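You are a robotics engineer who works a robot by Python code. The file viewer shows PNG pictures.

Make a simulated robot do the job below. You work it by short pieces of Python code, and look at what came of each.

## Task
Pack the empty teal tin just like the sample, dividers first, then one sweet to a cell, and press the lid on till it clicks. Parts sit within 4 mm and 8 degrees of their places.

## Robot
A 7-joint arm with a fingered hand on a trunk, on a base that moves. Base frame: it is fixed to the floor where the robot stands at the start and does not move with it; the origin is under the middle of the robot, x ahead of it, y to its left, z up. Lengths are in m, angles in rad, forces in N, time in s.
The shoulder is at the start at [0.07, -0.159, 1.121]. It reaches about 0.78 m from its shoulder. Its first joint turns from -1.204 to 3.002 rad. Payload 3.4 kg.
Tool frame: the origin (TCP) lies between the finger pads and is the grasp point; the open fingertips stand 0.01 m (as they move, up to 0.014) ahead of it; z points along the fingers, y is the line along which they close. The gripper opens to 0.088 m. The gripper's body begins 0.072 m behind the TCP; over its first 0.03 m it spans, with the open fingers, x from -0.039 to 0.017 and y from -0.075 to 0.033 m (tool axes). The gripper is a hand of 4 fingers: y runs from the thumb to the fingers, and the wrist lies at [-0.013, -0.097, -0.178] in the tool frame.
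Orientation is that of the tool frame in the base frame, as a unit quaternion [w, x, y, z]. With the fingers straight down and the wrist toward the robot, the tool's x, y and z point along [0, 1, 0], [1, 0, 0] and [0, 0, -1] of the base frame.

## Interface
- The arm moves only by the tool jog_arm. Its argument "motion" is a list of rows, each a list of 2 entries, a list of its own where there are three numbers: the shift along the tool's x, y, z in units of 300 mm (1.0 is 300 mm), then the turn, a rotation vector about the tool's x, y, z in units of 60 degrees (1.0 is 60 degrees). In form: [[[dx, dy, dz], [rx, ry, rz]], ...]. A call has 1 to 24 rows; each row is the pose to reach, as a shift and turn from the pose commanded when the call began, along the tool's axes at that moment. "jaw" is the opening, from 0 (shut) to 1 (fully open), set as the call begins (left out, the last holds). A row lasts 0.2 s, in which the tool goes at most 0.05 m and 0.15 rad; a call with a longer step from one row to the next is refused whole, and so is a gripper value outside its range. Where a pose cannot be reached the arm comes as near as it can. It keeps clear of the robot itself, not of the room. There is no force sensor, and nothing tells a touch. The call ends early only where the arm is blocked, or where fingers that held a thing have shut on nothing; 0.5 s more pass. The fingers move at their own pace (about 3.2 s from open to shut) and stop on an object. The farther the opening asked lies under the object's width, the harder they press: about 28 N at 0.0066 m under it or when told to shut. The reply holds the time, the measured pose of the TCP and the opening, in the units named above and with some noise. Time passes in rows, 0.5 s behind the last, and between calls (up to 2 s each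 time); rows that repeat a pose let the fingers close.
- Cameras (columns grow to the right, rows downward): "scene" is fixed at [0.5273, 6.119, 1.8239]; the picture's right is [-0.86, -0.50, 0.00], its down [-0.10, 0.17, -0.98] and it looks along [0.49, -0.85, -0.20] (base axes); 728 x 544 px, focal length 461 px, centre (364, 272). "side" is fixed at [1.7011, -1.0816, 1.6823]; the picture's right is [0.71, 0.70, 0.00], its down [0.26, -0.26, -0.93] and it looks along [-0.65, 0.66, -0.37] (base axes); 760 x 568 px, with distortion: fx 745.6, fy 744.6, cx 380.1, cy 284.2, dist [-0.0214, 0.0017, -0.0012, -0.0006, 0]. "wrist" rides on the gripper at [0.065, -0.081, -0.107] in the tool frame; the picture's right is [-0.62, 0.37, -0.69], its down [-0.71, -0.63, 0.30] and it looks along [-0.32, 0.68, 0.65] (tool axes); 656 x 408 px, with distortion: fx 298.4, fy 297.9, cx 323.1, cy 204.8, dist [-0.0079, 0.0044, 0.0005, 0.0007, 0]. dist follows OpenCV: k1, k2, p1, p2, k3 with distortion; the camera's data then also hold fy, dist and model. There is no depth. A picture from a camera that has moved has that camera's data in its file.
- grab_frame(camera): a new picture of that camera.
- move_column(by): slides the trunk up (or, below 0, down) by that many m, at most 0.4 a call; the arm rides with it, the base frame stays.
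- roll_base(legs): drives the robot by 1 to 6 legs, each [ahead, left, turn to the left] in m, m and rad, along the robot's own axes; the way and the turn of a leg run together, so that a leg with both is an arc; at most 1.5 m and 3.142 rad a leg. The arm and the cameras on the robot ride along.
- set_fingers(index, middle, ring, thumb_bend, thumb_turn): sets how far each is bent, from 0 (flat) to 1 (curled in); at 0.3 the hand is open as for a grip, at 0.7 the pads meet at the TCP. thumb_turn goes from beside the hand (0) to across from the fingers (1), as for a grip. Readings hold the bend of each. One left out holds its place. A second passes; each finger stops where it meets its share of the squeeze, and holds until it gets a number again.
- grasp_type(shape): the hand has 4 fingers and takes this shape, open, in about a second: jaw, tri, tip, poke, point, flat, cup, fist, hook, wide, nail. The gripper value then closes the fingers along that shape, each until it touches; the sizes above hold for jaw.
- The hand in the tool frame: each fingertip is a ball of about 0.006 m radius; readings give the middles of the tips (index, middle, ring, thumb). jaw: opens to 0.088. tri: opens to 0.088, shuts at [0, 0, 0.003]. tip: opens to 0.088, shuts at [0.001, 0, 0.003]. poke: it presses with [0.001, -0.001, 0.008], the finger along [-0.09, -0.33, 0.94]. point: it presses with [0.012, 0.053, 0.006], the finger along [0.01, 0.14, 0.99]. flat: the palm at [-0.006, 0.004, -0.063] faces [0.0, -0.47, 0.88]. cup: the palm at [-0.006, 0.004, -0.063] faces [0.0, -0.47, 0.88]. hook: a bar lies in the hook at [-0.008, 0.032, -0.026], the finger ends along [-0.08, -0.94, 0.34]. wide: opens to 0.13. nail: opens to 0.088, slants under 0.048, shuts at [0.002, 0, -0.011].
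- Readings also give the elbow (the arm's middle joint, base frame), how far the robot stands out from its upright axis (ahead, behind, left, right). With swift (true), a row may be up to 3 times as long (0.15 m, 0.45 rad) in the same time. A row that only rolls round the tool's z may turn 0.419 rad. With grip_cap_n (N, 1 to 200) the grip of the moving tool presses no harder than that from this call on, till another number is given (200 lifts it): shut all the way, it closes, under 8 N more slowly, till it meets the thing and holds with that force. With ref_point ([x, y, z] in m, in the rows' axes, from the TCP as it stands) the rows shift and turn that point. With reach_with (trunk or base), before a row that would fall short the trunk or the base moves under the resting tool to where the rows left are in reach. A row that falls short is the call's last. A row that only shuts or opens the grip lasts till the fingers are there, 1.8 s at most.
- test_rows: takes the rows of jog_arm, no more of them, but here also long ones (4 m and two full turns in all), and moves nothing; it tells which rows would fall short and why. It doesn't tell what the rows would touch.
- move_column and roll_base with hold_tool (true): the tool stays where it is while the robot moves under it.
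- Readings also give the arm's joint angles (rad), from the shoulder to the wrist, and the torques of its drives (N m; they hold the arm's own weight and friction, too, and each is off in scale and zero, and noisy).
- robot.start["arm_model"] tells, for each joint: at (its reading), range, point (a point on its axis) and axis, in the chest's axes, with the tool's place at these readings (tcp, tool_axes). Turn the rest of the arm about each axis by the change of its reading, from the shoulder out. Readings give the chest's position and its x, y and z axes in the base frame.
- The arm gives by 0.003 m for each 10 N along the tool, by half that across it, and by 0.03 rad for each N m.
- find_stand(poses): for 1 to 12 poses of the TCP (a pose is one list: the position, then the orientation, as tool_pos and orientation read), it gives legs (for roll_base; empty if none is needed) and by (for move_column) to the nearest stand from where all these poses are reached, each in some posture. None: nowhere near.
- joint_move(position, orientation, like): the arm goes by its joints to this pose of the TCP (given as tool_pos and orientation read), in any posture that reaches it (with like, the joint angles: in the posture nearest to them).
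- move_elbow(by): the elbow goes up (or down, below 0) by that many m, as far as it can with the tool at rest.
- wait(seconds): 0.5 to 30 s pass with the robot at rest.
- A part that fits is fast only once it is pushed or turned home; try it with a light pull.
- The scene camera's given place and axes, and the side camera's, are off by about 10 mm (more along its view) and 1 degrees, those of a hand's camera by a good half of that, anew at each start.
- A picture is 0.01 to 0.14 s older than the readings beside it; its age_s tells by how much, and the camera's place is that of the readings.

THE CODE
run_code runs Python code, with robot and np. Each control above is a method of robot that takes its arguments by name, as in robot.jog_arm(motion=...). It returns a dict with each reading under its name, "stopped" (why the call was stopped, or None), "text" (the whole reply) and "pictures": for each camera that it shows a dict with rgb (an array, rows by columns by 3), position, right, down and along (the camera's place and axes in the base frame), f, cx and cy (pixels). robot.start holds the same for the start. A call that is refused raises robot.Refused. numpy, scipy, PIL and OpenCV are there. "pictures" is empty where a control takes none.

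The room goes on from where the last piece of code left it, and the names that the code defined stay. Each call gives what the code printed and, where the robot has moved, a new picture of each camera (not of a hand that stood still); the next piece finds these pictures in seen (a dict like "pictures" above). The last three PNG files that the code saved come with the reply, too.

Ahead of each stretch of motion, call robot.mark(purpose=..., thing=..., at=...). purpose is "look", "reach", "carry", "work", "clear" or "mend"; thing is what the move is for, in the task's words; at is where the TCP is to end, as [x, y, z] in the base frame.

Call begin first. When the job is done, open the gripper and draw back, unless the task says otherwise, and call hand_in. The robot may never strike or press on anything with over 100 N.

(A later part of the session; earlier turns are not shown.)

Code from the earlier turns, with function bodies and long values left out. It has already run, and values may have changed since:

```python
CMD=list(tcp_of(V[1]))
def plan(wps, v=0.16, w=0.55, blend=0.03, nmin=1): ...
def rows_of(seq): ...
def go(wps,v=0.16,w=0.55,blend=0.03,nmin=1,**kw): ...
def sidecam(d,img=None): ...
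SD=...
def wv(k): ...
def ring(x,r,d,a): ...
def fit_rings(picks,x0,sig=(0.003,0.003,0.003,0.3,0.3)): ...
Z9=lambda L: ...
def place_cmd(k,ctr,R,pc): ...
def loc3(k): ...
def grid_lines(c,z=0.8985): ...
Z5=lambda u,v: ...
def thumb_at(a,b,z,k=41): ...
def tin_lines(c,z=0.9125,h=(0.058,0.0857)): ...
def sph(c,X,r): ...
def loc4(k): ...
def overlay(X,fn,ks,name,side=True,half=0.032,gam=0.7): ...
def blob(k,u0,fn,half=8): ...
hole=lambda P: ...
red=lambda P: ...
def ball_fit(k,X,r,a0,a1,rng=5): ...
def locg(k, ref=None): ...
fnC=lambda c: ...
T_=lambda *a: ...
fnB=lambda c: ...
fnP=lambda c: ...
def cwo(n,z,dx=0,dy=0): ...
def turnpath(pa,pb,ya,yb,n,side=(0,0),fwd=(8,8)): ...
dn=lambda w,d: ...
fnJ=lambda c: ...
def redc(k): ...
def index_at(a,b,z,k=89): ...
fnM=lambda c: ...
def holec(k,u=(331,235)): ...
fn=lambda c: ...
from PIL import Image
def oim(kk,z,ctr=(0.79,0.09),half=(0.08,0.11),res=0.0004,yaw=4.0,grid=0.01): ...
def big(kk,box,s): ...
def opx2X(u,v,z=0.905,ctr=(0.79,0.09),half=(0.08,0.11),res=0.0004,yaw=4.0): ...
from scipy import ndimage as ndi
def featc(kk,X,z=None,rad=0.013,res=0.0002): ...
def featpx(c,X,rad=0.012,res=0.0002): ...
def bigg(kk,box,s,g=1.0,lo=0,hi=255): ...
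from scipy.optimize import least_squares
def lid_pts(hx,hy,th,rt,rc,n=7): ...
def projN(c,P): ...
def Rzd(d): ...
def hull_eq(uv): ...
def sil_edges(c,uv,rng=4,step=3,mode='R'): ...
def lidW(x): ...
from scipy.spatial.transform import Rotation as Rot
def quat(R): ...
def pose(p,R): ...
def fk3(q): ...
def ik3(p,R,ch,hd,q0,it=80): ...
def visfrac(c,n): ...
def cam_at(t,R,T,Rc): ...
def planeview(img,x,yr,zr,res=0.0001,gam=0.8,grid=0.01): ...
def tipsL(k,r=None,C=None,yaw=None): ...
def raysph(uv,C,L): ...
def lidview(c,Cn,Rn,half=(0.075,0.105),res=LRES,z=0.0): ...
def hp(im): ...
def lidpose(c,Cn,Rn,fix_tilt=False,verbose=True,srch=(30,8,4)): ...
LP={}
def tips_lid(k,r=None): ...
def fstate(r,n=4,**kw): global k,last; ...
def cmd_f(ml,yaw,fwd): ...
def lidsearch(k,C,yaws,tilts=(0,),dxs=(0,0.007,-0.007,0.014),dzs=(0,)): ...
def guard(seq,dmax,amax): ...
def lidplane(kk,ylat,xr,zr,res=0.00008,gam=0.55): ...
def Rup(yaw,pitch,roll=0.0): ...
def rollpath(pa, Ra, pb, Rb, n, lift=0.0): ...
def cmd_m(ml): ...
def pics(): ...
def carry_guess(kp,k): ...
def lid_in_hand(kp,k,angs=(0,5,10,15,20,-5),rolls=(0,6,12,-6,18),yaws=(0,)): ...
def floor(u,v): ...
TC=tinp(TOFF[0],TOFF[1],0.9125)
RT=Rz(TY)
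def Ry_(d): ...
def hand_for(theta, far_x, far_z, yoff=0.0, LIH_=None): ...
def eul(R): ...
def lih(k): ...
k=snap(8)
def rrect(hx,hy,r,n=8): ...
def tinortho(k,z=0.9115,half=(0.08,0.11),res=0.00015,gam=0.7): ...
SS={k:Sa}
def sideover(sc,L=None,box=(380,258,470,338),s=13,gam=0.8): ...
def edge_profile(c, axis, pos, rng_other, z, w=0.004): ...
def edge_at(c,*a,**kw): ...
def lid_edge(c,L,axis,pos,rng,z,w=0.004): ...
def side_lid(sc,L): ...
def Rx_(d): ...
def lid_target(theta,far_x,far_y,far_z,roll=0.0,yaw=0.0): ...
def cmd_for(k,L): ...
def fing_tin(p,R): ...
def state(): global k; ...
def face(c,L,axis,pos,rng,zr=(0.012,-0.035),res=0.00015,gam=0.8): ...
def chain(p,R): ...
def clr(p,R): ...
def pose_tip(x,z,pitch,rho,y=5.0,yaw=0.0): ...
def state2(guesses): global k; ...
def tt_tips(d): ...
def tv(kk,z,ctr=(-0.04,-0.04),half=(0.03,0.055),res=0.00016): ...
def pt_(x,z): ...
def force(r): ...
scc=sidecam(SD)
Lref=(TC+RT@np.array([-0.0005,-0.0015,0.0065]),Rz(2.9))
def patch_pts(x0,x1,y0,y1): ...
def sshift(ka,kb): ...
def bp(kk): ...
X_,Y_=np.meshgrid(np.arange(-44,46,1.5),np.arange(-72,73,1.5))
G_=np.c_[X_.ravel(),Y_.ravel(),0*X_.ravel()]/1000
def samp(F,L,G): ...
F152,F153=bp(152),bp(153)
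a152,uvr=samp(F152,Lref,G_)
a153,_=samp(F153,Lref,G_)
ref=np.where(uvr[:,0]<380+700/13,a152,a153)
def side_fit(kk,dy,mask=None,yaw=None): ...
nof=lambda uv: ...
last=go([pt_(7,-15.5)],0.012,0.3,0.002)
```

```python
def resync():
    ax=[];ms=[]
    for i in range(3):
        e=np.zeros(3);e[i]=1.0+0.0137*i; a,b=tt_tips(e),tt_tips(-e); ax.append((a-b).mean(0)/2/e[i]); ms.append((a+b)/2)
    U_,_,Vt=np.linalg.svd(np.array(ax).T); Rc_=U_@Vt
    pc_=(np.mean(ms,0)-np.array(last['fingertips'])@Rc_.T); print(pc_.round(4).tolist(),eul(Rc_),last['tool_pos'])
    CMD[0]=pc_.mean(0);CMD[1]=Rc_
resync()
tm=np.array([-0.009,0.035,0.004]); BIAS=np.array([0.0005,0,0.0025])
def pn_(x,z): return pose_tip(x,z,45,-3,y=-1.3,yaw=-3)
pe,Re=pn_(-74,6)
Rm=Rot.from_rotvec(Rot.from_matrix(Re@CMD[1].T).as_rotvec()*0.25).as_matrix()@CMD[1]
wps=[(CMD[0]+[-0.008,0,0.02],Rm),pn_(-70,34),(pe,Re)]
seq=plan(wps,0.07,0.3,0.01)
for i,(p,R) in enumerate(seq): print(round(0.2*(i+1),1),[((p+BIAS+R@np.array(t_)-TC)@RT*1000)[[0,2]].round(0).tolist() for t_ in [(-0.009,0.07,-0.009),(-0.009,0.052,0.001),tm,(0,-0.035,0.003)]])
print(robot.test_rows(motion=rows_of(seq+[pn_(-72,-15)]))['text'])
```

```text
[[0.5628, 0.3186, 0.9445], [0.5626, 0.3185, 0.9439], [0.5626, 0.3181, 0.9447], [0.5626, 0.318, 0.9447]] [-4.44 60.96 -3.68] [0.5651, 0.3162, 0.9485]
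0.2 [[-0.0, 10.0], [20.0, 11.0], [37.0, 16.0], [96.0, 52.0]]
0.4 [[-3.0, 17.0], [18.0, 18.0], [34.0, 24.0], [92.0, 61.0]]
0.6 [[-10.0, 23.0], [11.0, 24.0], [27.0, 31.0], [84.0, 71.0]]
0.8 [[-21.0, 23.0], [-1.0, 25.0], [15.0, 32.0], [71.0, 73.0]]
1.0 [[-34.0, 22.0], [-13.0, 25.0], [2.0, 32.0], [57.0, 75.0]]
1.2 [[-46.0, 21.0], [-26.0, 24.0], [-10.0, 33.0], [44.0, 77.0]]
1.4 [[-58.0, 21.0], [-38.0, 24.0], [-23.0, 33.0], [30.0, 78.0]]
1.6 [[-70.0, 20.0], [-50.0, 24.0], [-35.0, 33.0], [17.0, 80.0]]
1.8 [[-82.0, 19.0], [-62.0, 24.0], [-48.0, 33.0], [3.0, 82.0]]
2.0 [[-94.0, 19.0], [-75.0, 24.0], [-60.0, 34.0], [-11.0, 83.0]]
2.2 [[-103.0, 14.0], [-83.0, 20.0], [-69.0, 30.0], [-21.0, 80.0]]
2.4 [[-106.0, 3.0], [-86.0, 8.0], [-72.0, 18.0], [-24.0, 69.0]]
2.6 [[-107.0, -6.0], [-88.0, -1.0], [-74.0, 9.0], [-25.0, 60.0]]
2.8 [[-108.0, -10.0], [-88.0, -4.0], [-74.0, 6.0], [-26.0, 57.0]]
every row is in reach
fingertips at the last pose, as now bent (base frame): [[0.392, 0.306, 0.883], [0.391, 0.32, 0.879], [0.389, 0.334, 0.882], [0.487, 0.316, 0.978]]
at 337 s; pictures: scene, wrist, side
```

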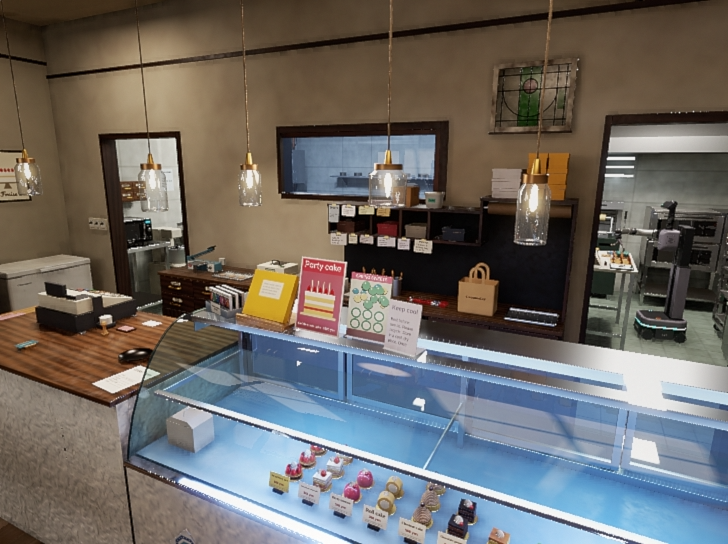

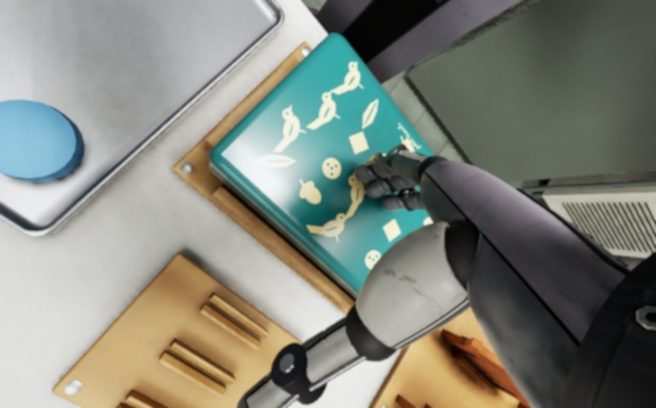

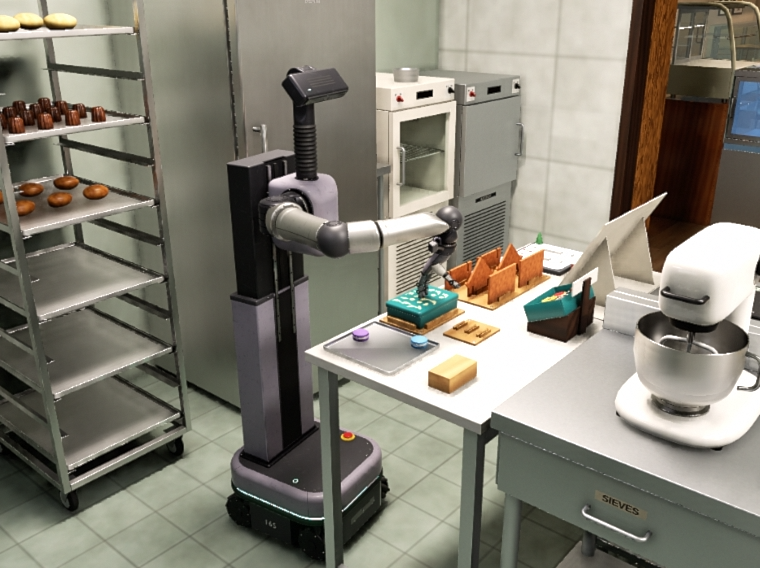

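```python
robot.mark(purpose='reach',thing='lid',at=pn_(-76,-12)[0].round(4).tolist())
last=go([(CMD[0]+[-0.001,0,0.025],Rm)],0.07,0.3,0.01); assert last['stopped'] is None
last=go([pn_(-74,36),pn_(-77,-12)],0.08,0.3,0.012,jaw=0.45)
TAU0=np.array(last['joint torques'])
state2([LP[k]]); print(sshift(153,k))
```

```text
stopped None | act [0.5612 0.3165 0.9725] [179.   -33.17  -2.53] | act-cmd mm [-0.5 -1.8  3.1] | w 0.1263 bend [0.15, 0.17, 0.14, 0.02, 1.0]
  q [1.642, 0.504, 1.634, 1.534, 1.682, 1.726, 1.267] tau [12.71, -0.41, 5.53, -1.11, 0.09, 0.14, 0.01] chest [0.0475, 0.2651, 1.1217] 
  tips [[0.0046, 0.068, -0.0106], [-0.009, 0.0686, -0.0092], [-0.0227, 0.0692, -0.0121], [-0.0007, -0.0691, -0.0097]]
stopped None | act [0.442  0.3122 0.9281] [-179.84  -45.17   -2.84] | act-cmd mm [ 0.3 -1.   2.1] | w 0.0583 bend [0.44, 0.43, 0.43, 0.44, 0.99]
  q [1.576, 0.606, 1.553, 2.178, 1.438, 1.637, 1.775] tau [9.93, 0.02, 5.38, -0.49, -0.11, 0.22, 0.02] chest [0.0488, 0.267, 1.1231] 
  tips [[0.0054, 0.0351, 0.0038], [-0.0089, 0.0351, 0.0031], [-0.0217, 0.0355, 0.0002], [0.0004, -0.0357, 0.0021]]
view 157
lid n 14 rms 0.096 C [0.4953 0.325  0.9199] yaw 2.85 far-up -0.22 left-up -0.21
tips in tin [[-78.1, -16.6, -11.6], [-77.8, -2.3, -11.9], [-79.5, 10.7, -10.8], [-29.1, -11.7, 39.5]]
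act-cmd [ 0.3 -1.   2.1] [-2.82 44.76 -4.16]
corners FL FR NR NL [[58.1, 85.3, -6.1], [56.7, -89.0, -5.4], [-61.7, -88.1, -5.0], [-60.3, 86.3, -5.6]]
side shift (array([1.64, 1.75]), np.float64(0.586))
{'NR': (0.16, -0.22, 0.98), 'FR': (0.11, -0.08, 0.99), 'FM': (0.21, 0.05, 0.99), 'FL': (0.16, -0.06, 1.0), 'NL': (1.9, 0.74, 0.81)}
at 341 s; pictures: scene, wrist, side, b.png, w.png
```

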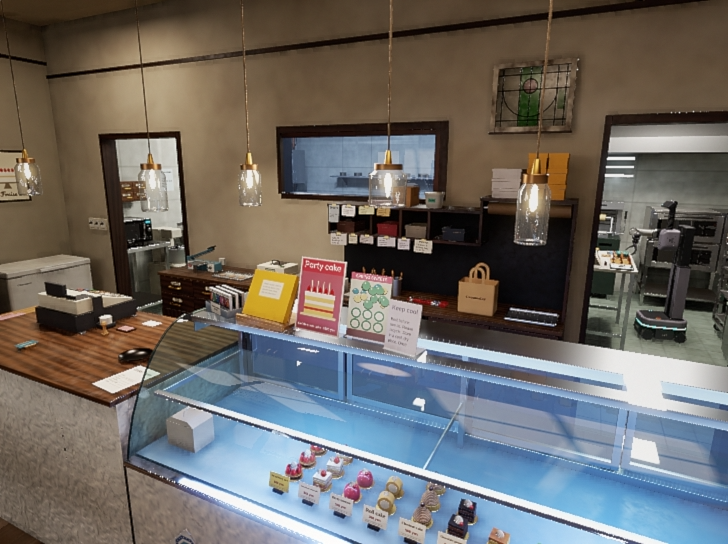

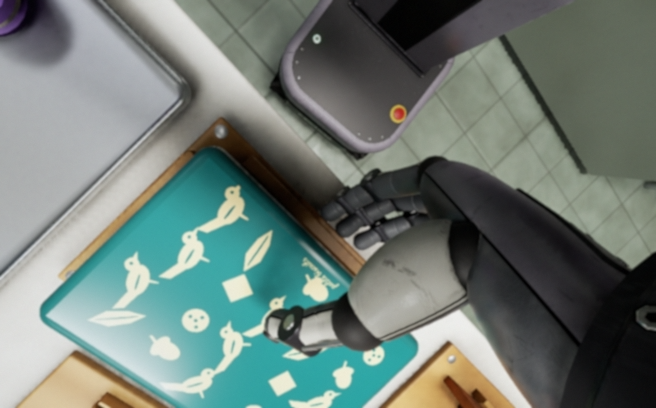

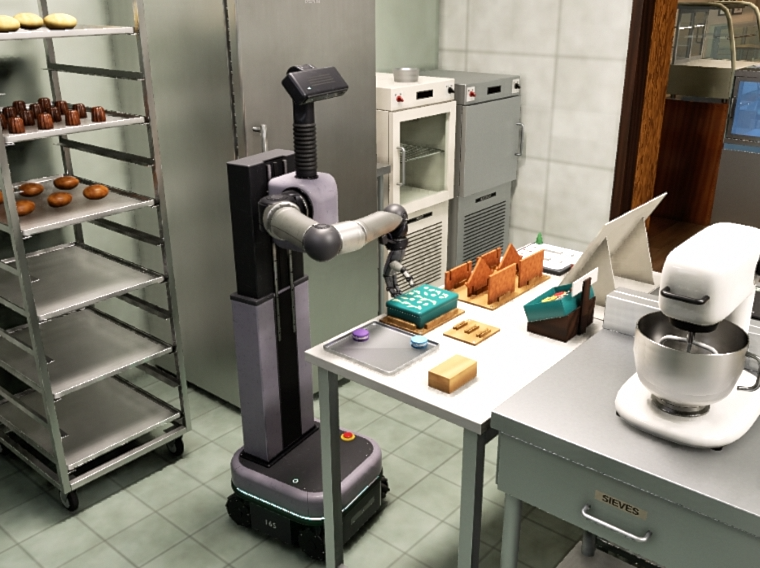

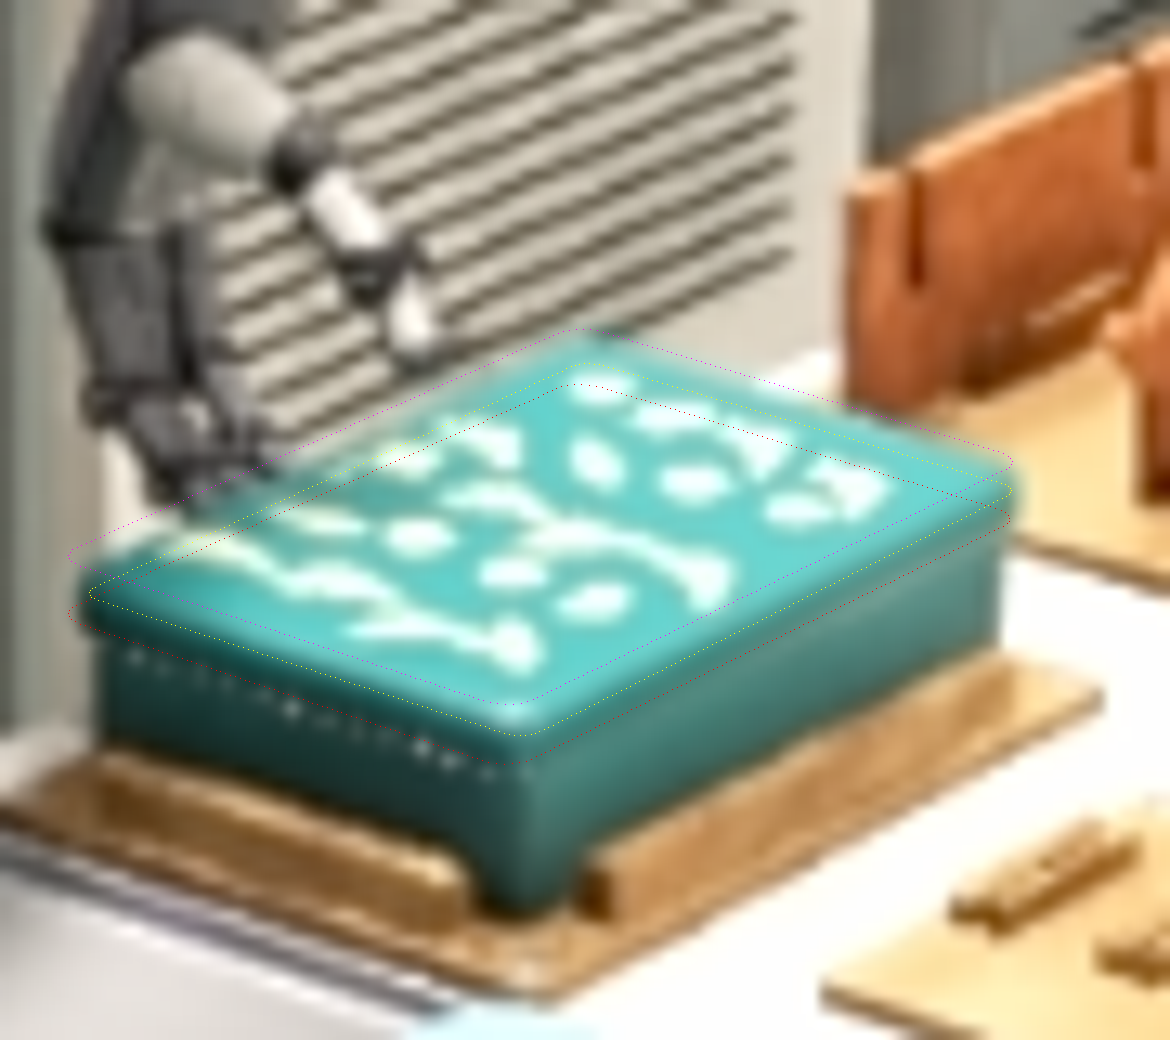

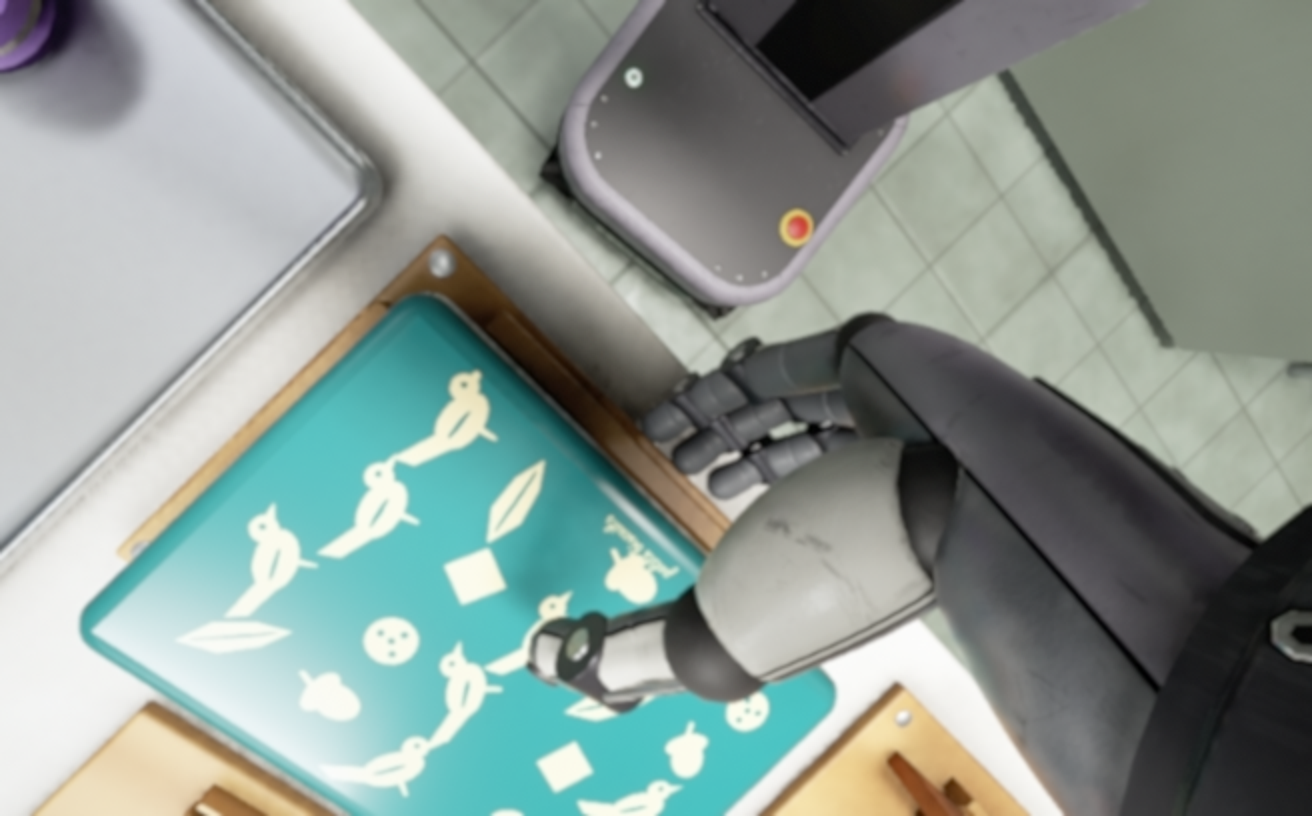

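```python
P0=CMD[0].copy(); Rq=CMD[1].copy()
def d_(x,z): return (P0+RT@np.array([x,0,z])/1000,Rq)
robot.mark(purpose='work',thing='lid',at=d_(15,6.5)[0].round(4).tolist())
last=go([d_(7,-3),d_(14,-3),d_(15,6.5)],0.012,0.3,0.001); print('force',force(last))
state2([LP[k]]); print(sshift(157,k))
def sc_(kk): return Image.fromarray((np.clip(SS[kk]['rgbf']/255,0,1)**0.7*255).astype(np.uint8)).crop((382,295,430,335)).resize((720,600),Image.BICUBIC)
Image.fromarray(np.hstack([np.array(sc_(157)),np.array(sc_(k))])).save('a.png')
```

```text
stopped None | act [0.4567 0.3134 0.9335] [-179.78  -45.15   -2.79] | act-cmd mm [ 0.1 -0.7  1. ] | w 0.0587 bend [0.43, 0.43, 0.43, 0.44, 0.99]
  q [1.59, 0.607, 1.559, 2.133, 1.452, 1.635, 1.726] tau [11.55, -0.91, 5.69, -1.25, -0.11, 0.2, -0.05] chest [0.0488, 0.2671, 1.1231] 
  tips [[0.0049, 0.0362, 0.003], [-0.008, 0.0353, 0.0029], [-0.0234, 0.0366, 0.0008], [0.0004, -0.0357, 0.0021]]
force [-1.2 -1.7 -2. ]
view 158
lid n 15 rms 0.115 C [0.4977 0.3255 0.9216] yaw 2.87 far-up -1.79 left-up -0.24
tips in tin [[-64.7, -15.7, -6.4], [-63.4, -2.8, -6.4], [-65.0, 12.7, -6.6], [-14.3, -11.3, 44.9]]
act-cmd [ 0.1 -0.7  1. ] [-2.77 44.78 -4.15]
corners FL FR NR NL [[60.1, 85.7, -6.0], [58.8, -88.7, -5.3], [-59.5, -87.8, -1.6], [-58.2, 86.6, -2.3]]
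side shift (array([0.61, 1.81]), np.float64(0.587))
{'NR': (1.12, -1.98, 0.98), 'FR': (1.19, -0.36, 0.99), 'FM': (1.01, -0.49, 0.99), 'FL': (1.31, -0.59, 0.99), 'NL': (1.05, -1.62, 0.99)}
at 345 s; pictures: scene, wrist, side, b.png, w.png, a.png
```

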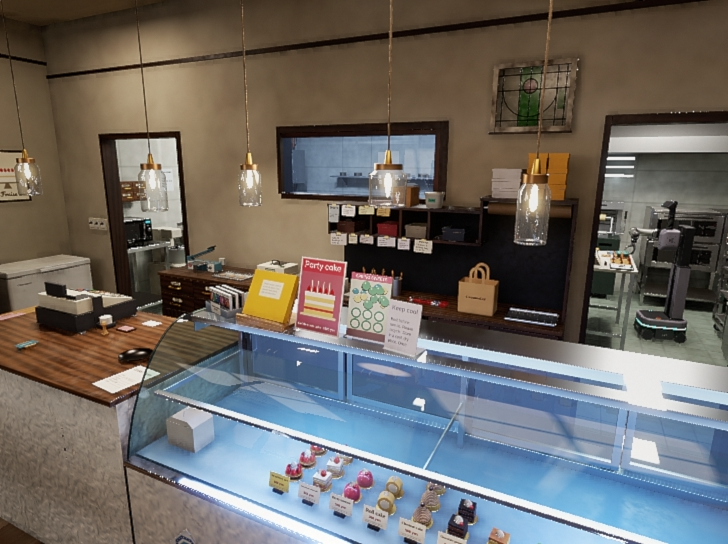

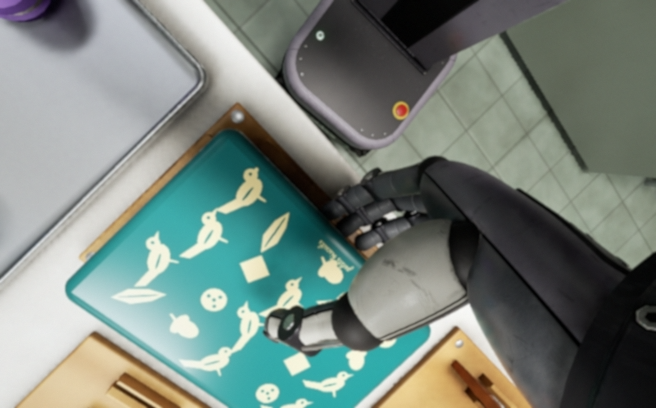

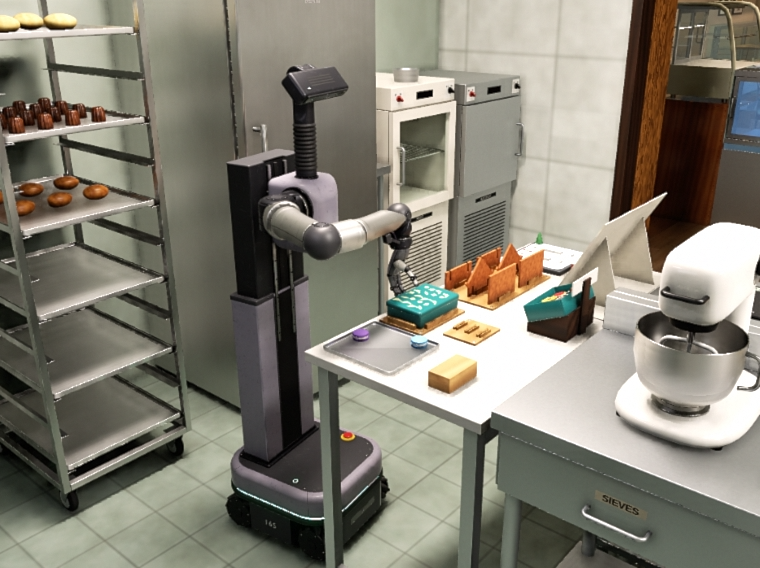

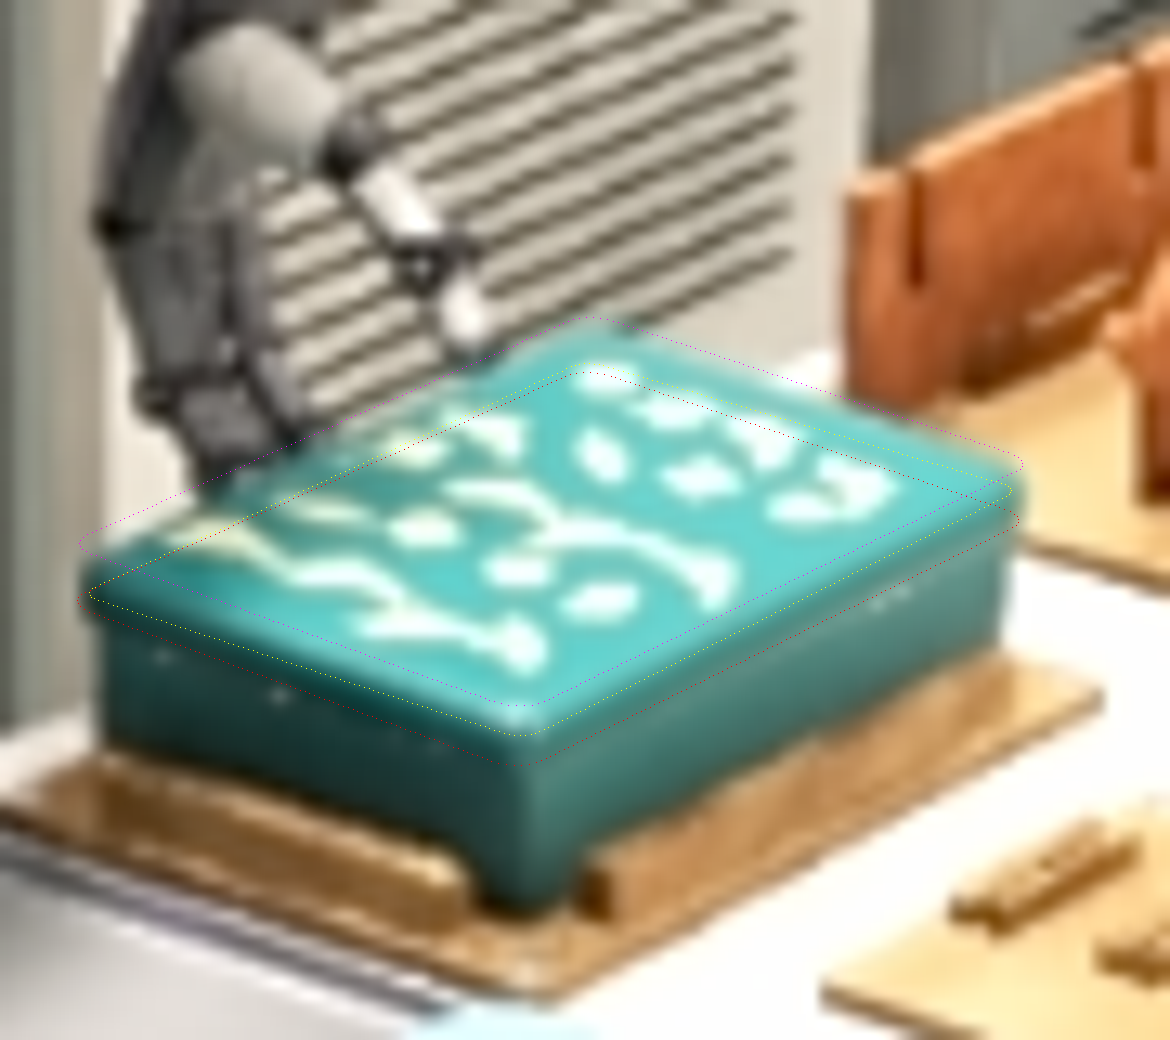

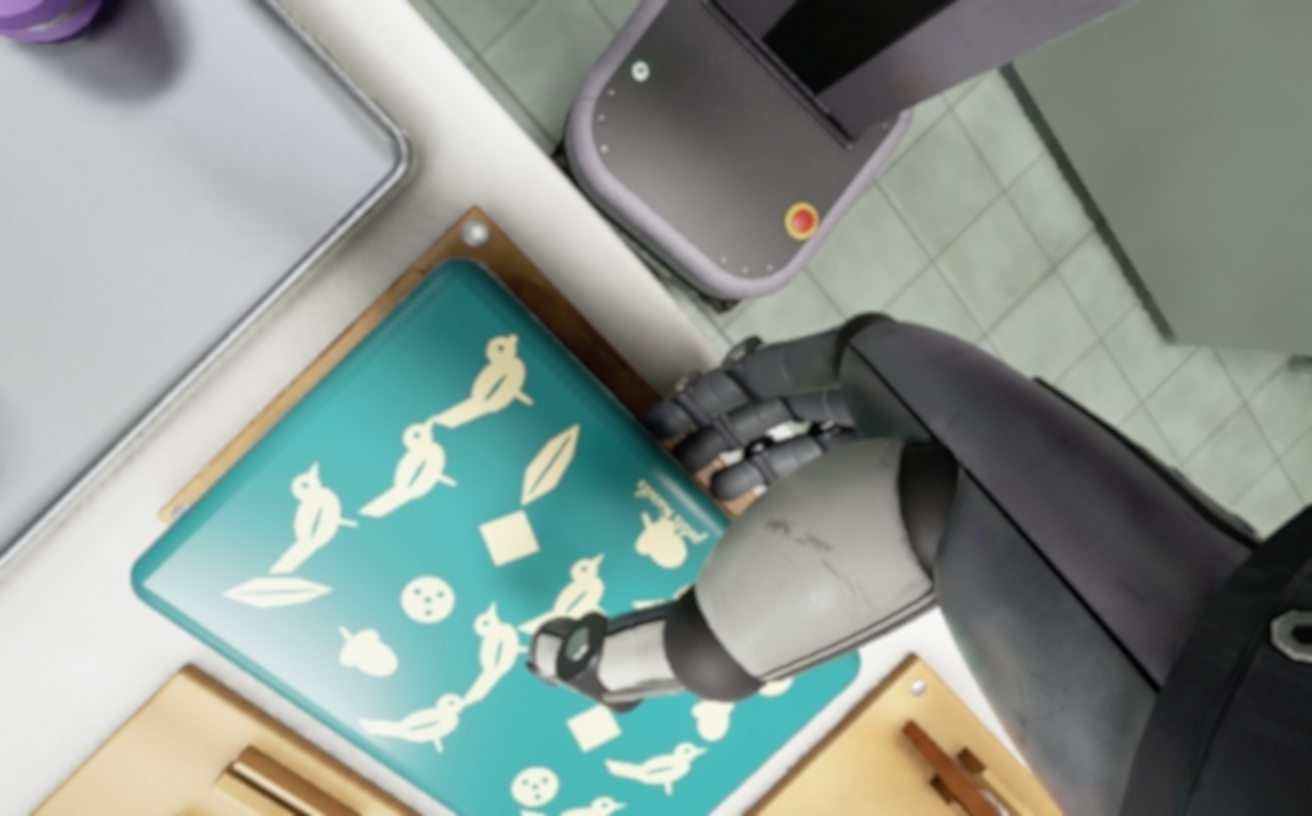

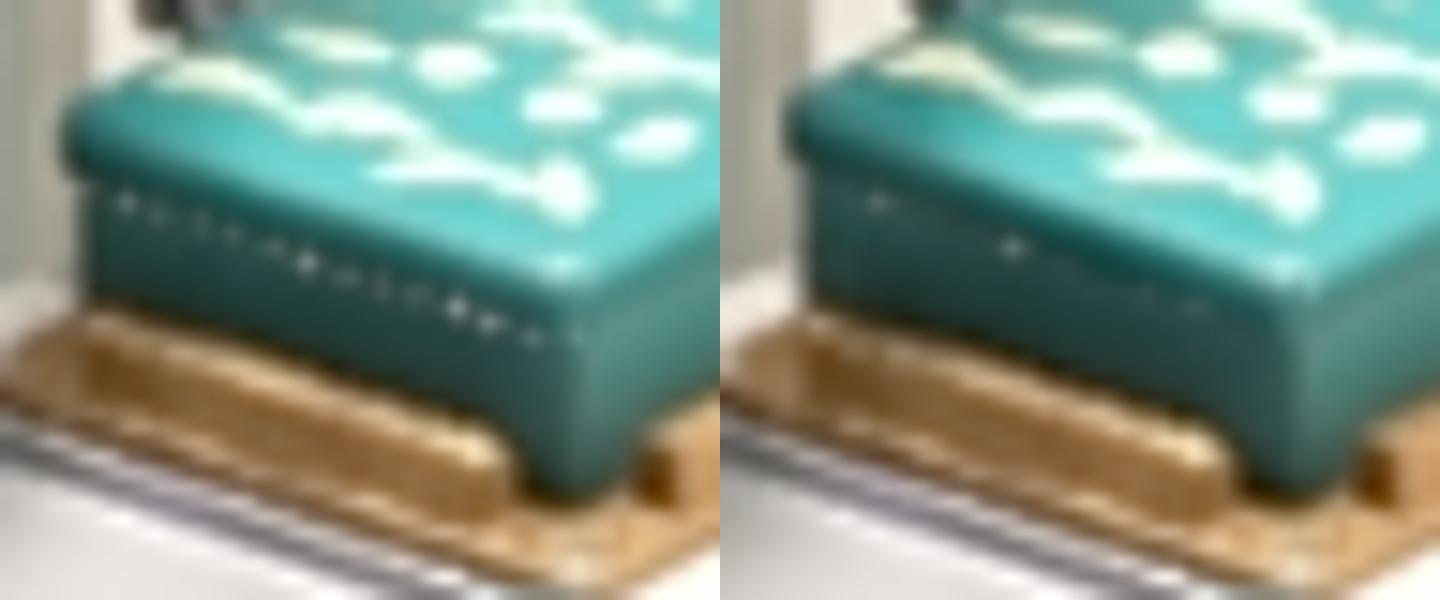

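```python
def vedge(kk,v,u0,u1):
    row=SS[kk]['rgbf'][v,u0:u1,0].astype(float); g=np.abs(np.diff(row)); i=np.argmax(g); w=g[max(0,i-1):i+2]; return u0+(np.arange(max(0,i-1),i+2)[:len(w)]+0.5)@w/w.sum()
print('far-left edge shift mm by row',[(v,round(float((vedge(158,v,453,461)-vedge(157,v,453,461))*2.7/0.75),2)) for v in range(301,309)])
print('near-right edge shift mm by row',[(v,round(float((vedge(158,v,383,391)-vedge(157,v,383,391))*2.65/0.75),2)) for v in range(308,315)])
def fc(kk): 
    return face(sidecam(SD,SS[kk]),(TC,RT),1,-0.0865,(-0.075,0.075),zr=(0.015,-0.045),res=0.00012,gam=0.55)[0]
Image.fromarray(np.vstack([fc(157),fc(158)])).save('a.png')
```

```text
far-left edge shift mm by row [(301, 1.83), (302, 1.67), (303, 1.96), (304, 1.42), (305, 0.87), (306, 0.7), (307, 0.58), (308, 8.93)]
near-right edge shift mm by row [(308, 0.81), (309, 1.68), (310, 0.96), (311, 0.78), (312, 0.87), (313, 0.54), (314, 0.67)]
at 345 s; pictures: a.png
```

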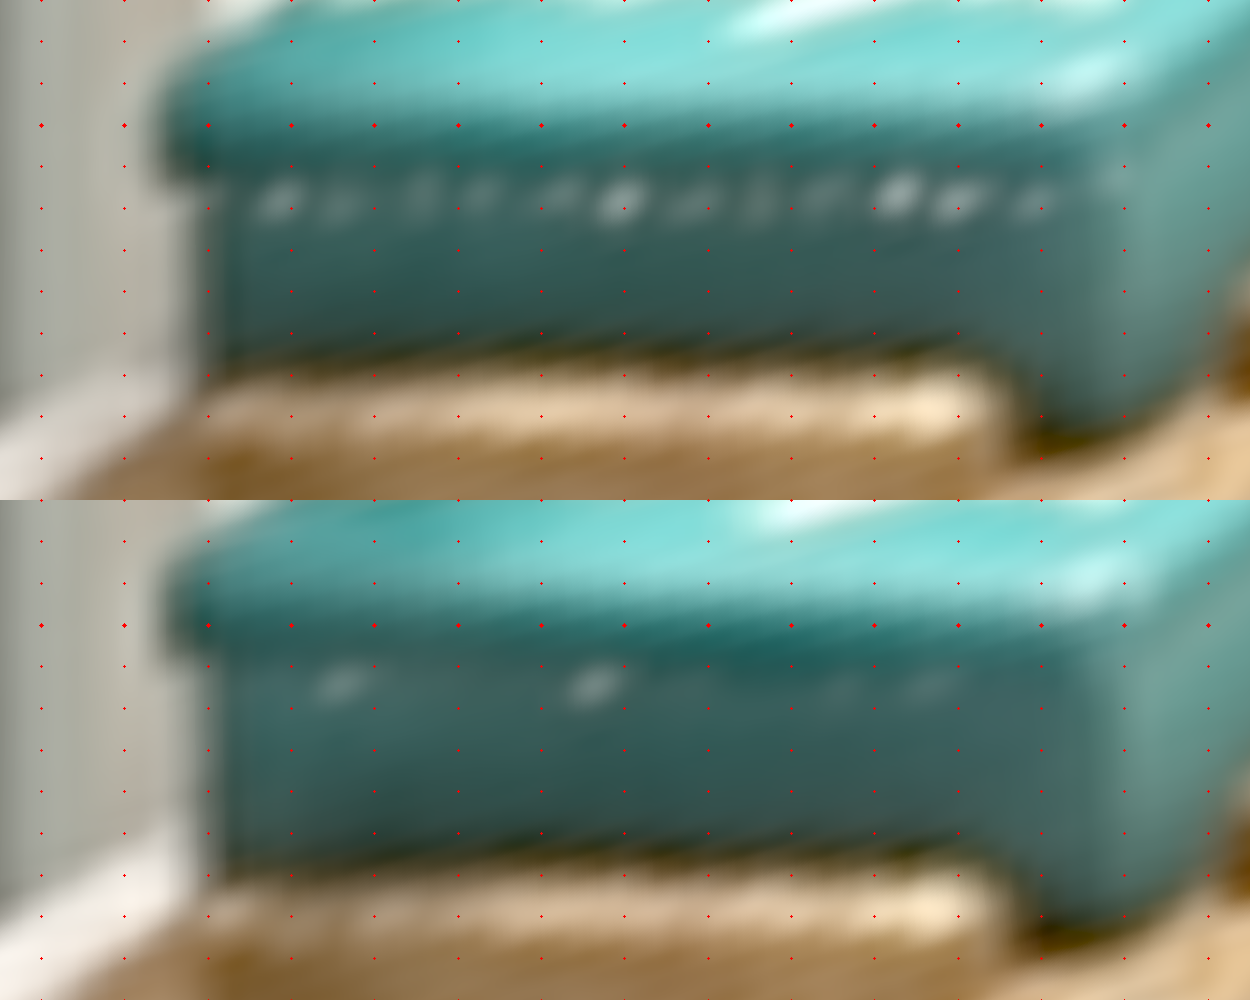

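```python
def vedge2(kk,v,u0,u1,g=2.2):
    row=(SS[kk]['rgbf'][v,u0:u1,:].astype(float).mean(-1)/255)**g; a=row[:2].mean(); b=row[-2:].mean(); return u0+((row-b)/(a-b)).sum()
for g in (1.0,2.2):
  for ka,kb in [(157,158),(152,157),(152,150)]:
    fl=[(vedge2(kb,v,453,462,g)-vedge2(ka,v,453,462,g))*2.7/0.75 for v in range(301,308)]
    nr=[(vedge2(kb,v,383,392,g)-vedge2(ka,v,383,392,g))*2.65/0.75 for v in range(308,314)]
    print(g,ka,kb,'FL',np.round(fl,2),'NR',np.round(nr,2))
print(projN(scc,np.array([[0.056,0.084,-0.01],[0.056,0.084,-0.0435],[-0.056,-0.084,-0.01],[-0.056,-0.084,-0.0435]])@RT.T+TC).round(1))
A1=SS[157]['rgbf'].astype(float);B1=SS[158]['rgbf'].astype(float); gn=A1[335:345,430:440].mean()/B1[335:345,430:440].mean()
D_=np.clip(128+3*(B1*gn-A1),0,255).astype(np.uint8)
Image.fromarray(D_).crop((378,280,468,338)).resize((1260,812),Image.NEAREST).save('a.png')
```

```text
1.0 157 158 FL [2.37 1.31 1.67 1.4  0.78 0.59 0.78] NR [3.22 2.05 1.36 1.13 3.37 3.02]
1.0 152 157 FL [0.17 0.17 0.19 0.2  0.32 0.12 0.06] NR [-0.25 -0.06  0.42 -1.14 -8.7  -4.64]
1.0 152 150 FL [-1.8  -1.11 -1.17 -1.39 -1.2  -1.79 -1.89] NR [-2.05 -1.72 -1.69 -2.25 -4.33 -1.8 ]
2.2 157 158 FL [2.65 1.25 1.63 1.47 0.93 0.78 0.87] NR [2.38 1.77 1.39 1.11 4.79 4.31]
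2.2 152 157 FL [0.21 0.15 0.22 0.23 0.4  0.12 0.07] NR [ -0.24  -0.04   0.35  -1.65 -16.06  -6.98]
2.2 152 150 FL [-2.08 -1.15 -1.17 -1.24 -0.87 -0.87 -0.91] NR [-2.29 -1.92 -1.79 -2.79 -8.31 -2.21]
[[457.2 298.5]
 [456.8 309.8]
 [386.3 306.6]
 [386.3 318.1]]
at 345 s; pictures: a.png
```

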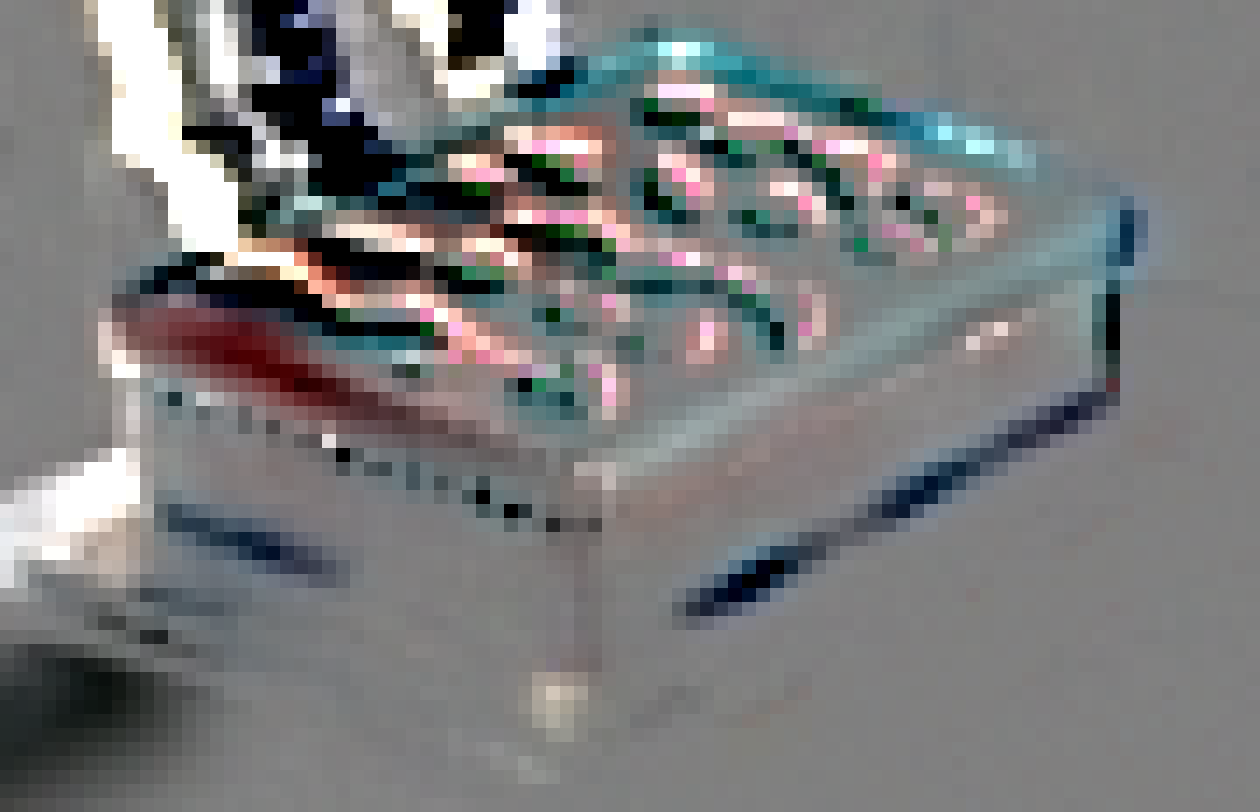

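```python
np.set_printoptions(linewidth=200,suppress=True)
for kk in (152,157,158):
    I_=SS[kk]['rgbf'].astype(float); print(kk,'FL edge, red channel, cols 455..459, rows 299..308'); print(I_[299:309,455:460,0].round().astype(int).T)
for kk in (152,157,158):
    I_=SS[kk]['rgbf'].astype(float); print(kk,'NR edge, red, cols 384..389 rows 306..315'); print(I_[306:316,384:390,0].round().astype(int).T)
for kk in (152,157,158):
    I_=SS[kk]['rgbf'].astype(float); h_=(I_[...,0]-I_[...,2])/(I_.sum(-1))
    o=[]
    for u in range(416,425):
        col=h_[322:332,u]; lo,hi=col[0],col[-2:].mean(); s=np.arange(0,9,0.01); cc=np.interp(s,np.arange(10),col); o.append(322+s[np.where(cc<0.0)[0][-1]] if (cc<0).any() else np.nan)
    print(kk,'foot outline',np.round(o,2))
def zc(kk,box,s): return np.array(Image.fromarray((np.clip(SS[kk]['rgbf']/255,0,1)**0.7*255).astype(np.uint8)).crop(box).resize(((box[2]-box[0])*s,(box[3]-box[1])*s),Image.BICUBIC))
Image.fromarray(np.vstack([np.hstack([zc(kk,b,20) for b in [(378,298,402,322),(408,312,432,336),(444,290,468,314)]]) for kk in (157,158)])).save('a.png')
```

```text
152 FL edge, red channel, cols 455..459, rows 299..308
[[ 93  88  76  72  70  72  74  78 100 172]
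 [105  96 103 101 107 111 118 126 148 208]
 [122 153 209 213 228 236 248 255 255 236]
 [150 180 255 255 255 255 255 255 255 255]
 [191 164 250 255 255 255 255 255 255 255]]
157 FL edge, red channel, cols 455..459, rows 299..308
[[ 93  87  76  71  69  71  73  77 100 172]
 [109  96 102  99 104 109 113 122 147 208]
 [132 153 206 208 222 229 237 255 255 236]
 [151 180 255 255 255 255 255 255 255 254]
 [192 165 250 255 255 255 255 255 255 255]]
158 FL edge, red channel, cols 455..459, rows 299..308
[[ 88  91  79  74  72  72  75  79  96 144]
 [101  93  84  82  82  88 102 114 134 181]
 [117 123 154 157 162 179 206 231 240 217]
 [148 172 254 255 255 255 255 255 255 254]
 [191 161 248 255 255 255 255 255 255 255]]
152 NR edge, red, cols 384..389 rows 306..315
[[139 138 135 133 131 126 149 244 255 255]
 [127 141 139 135 133 128 177 255 255 255]
 [ 64 120 123 119 116 135 234 255 255 255]
 [ 23  59  57  55  53  66 127 134 134 142]
 [ 18  41  29  24  22  23  36  38  40  94]
 [ 15  24  25  23  22  21  22  23  26  80]]
157 NR edge, red, cols 384..389 rows 306..315
[[141 139 137 135 133 132 134 150 172 169]
 [136 144 141 138 137 136 132 132 163 167]
 [ 71 123 124 122 120 120 110 106 128 131]
 [ 23  62  56  53  53  53  50  51  60  69]
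 [ 12  27  22  19  17  16  16  18  21  49]
 [ 10  15  26  19  16  14  14  15  18  46]]
158 NR edge, red, cols 384..389 rows 306..315
[[142 141 139 137 134 130 140 196 232 232]
 [149 147 143 139 137 134 150 206 237 237]
 [129 136 135 134 132 131 158 181 207 204]
 [ 70  79  79  81  78  71  81  90 107 115]
 [ 24  30  28  27  26  24  26  27  33  61]
 [ 14  22  20  18  16  17  19  19  20  41]]
code242:8: RuntimeWarning: invalid value encountered in divide
  I_=SS[kk]['rgbf'].astype(float); h_=(I_[...,0]-I_[...,2])/(I_.sum(-1))
152 foot outline [323.19 324.45 326.11 326.65 326.82 326.58 326.21 325.13 323.27]
157 foot outline [323.27 324.59 326.07 326.49 326.63 326.42 326.07 324.88 323.07]
158 foot outline [323.27 324.59 325.98 326.29 326.47 326.36 326.04 324.91 323.11]
at 345 s; pictures: a.png
```

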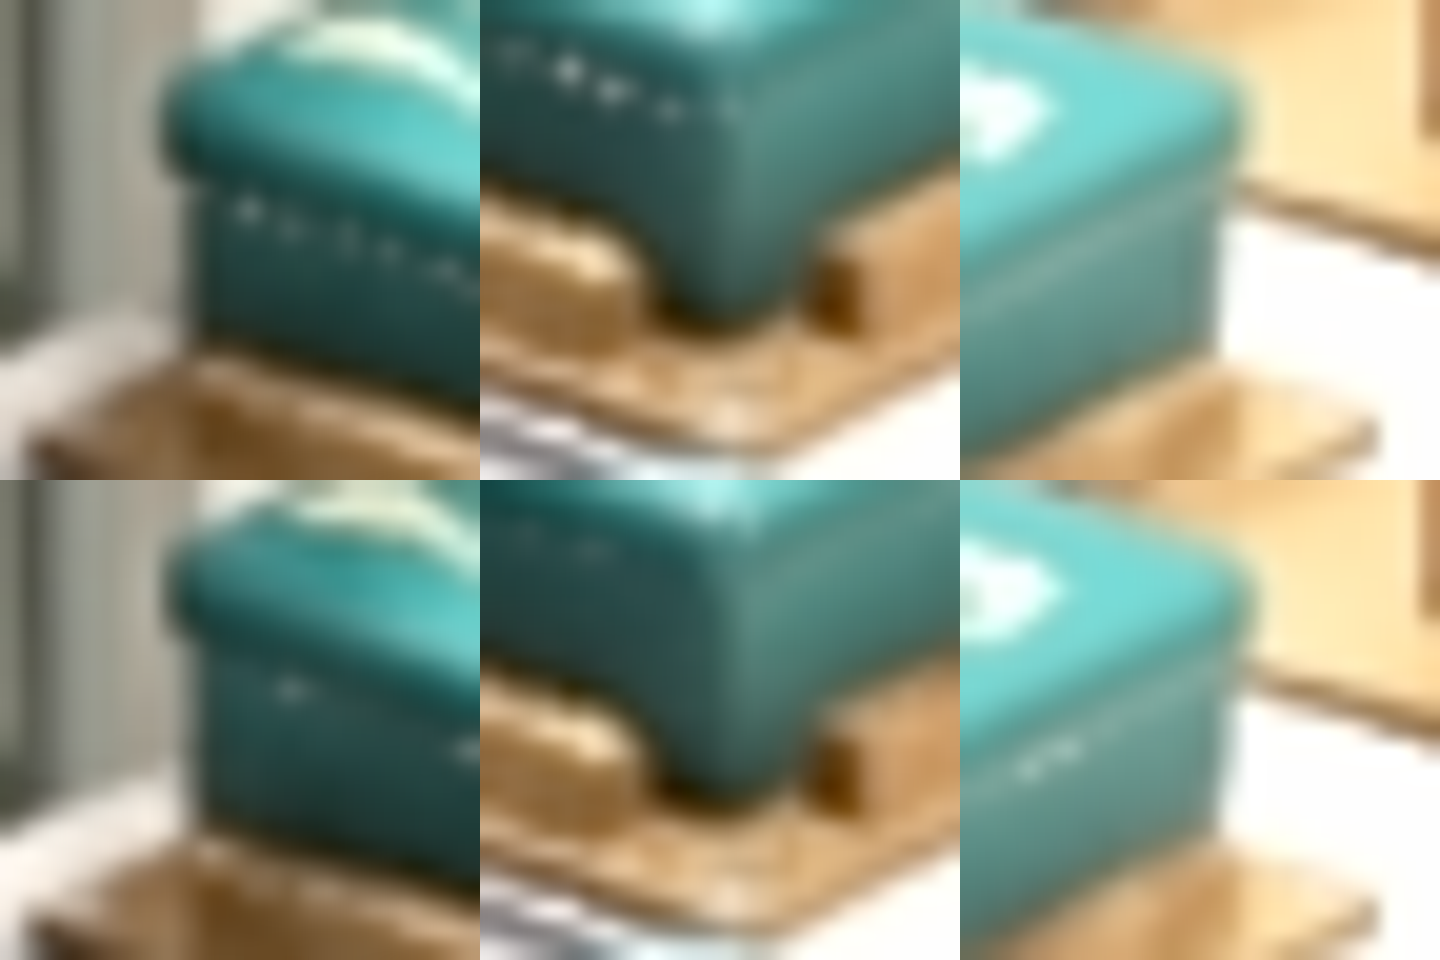

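```python
pf=P0+np.array([-0.02,-0.01,0.10])
print(robot.test_rows(motion=rows_of([d_(13.5,-2.5),d_(0,-2.5),(pf,Rq)]))['text'])
robot.mark(purpose='clear',thing='lid',at=pf.round(4).tolist())
last=go([d_(13.7,-2.5),d_(3,-2.5)],0.012,0.3,0.001); print('force',force(last))
state2([LP[157]]); print(sshift(157,k))
```

```text
every row is in reach
fingertips at the last pose, as now bent (base frame): [[0.398, 0.296, 0.999], [0.398, 0.31, 0.998], [0.396, 0.325, 0.999], [0.448, 0.304, 1.05]]
stopped None | act [0.4447 0.3124 0.9247] [-179.85  -45.11   -2.82] | act-cmd mm [ 0.1 -1.1  1.2] | w 0.0586 bend [0.43, 0.44, 0.43, 0.44, 0.99]
  q [1.578, 0.604, 1.539, 2.169, 1.431, 1.625, 1.768] tau [9.8, -0.1, 4.84, -0.5, -0.1, 0.08, 0.04] chest [0.0488, 0.2671, 1.1231] 
  tips [[0.0056, 0.035, 0.0042], [-0.009, 0.0352, 0.0039], [-0.0234, 0.0366, 0.0008], [0.0004, -0.0357, 0.0021]]
force [-0.1 -0.2  1.3]
view 159
lid n 13 rms 0.102 C [0.4971 0.3243 0.9199] yaw 3.08 far-up -0.22 left-up -0.20
tips in tin [[-75.1, -16.8, -15.2], [-74.6, -2.2, -15.9], [-77.0, 12.4, -15.4], [-26.3, -11.7, 36.0]]
act-cmd [ 0.1 -1.1  1.2] [-2.81 44.82 -4.13]
corners FL FR NR NL [[59.5, 84.8, -6.0], [58.8, -89.6, -5.4], [-59.6, -89.1, -5.0], [-58.9, 85.3, -5.6]]
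side shift (array([1.66, 1.41]), np.float64(0.585))
{'NR': (1.04, 0.4, 0.99), 'FR': (1.22, 0.43, 1.0), 'FM': (1.22, 0.32, 1.0), 'FL': (0.89, 0.3, 1.0), 'NL': (0.42, 0.17, 1.0)}
at 347 s; pictures: scene, wrist, side, b.png, w.png
```

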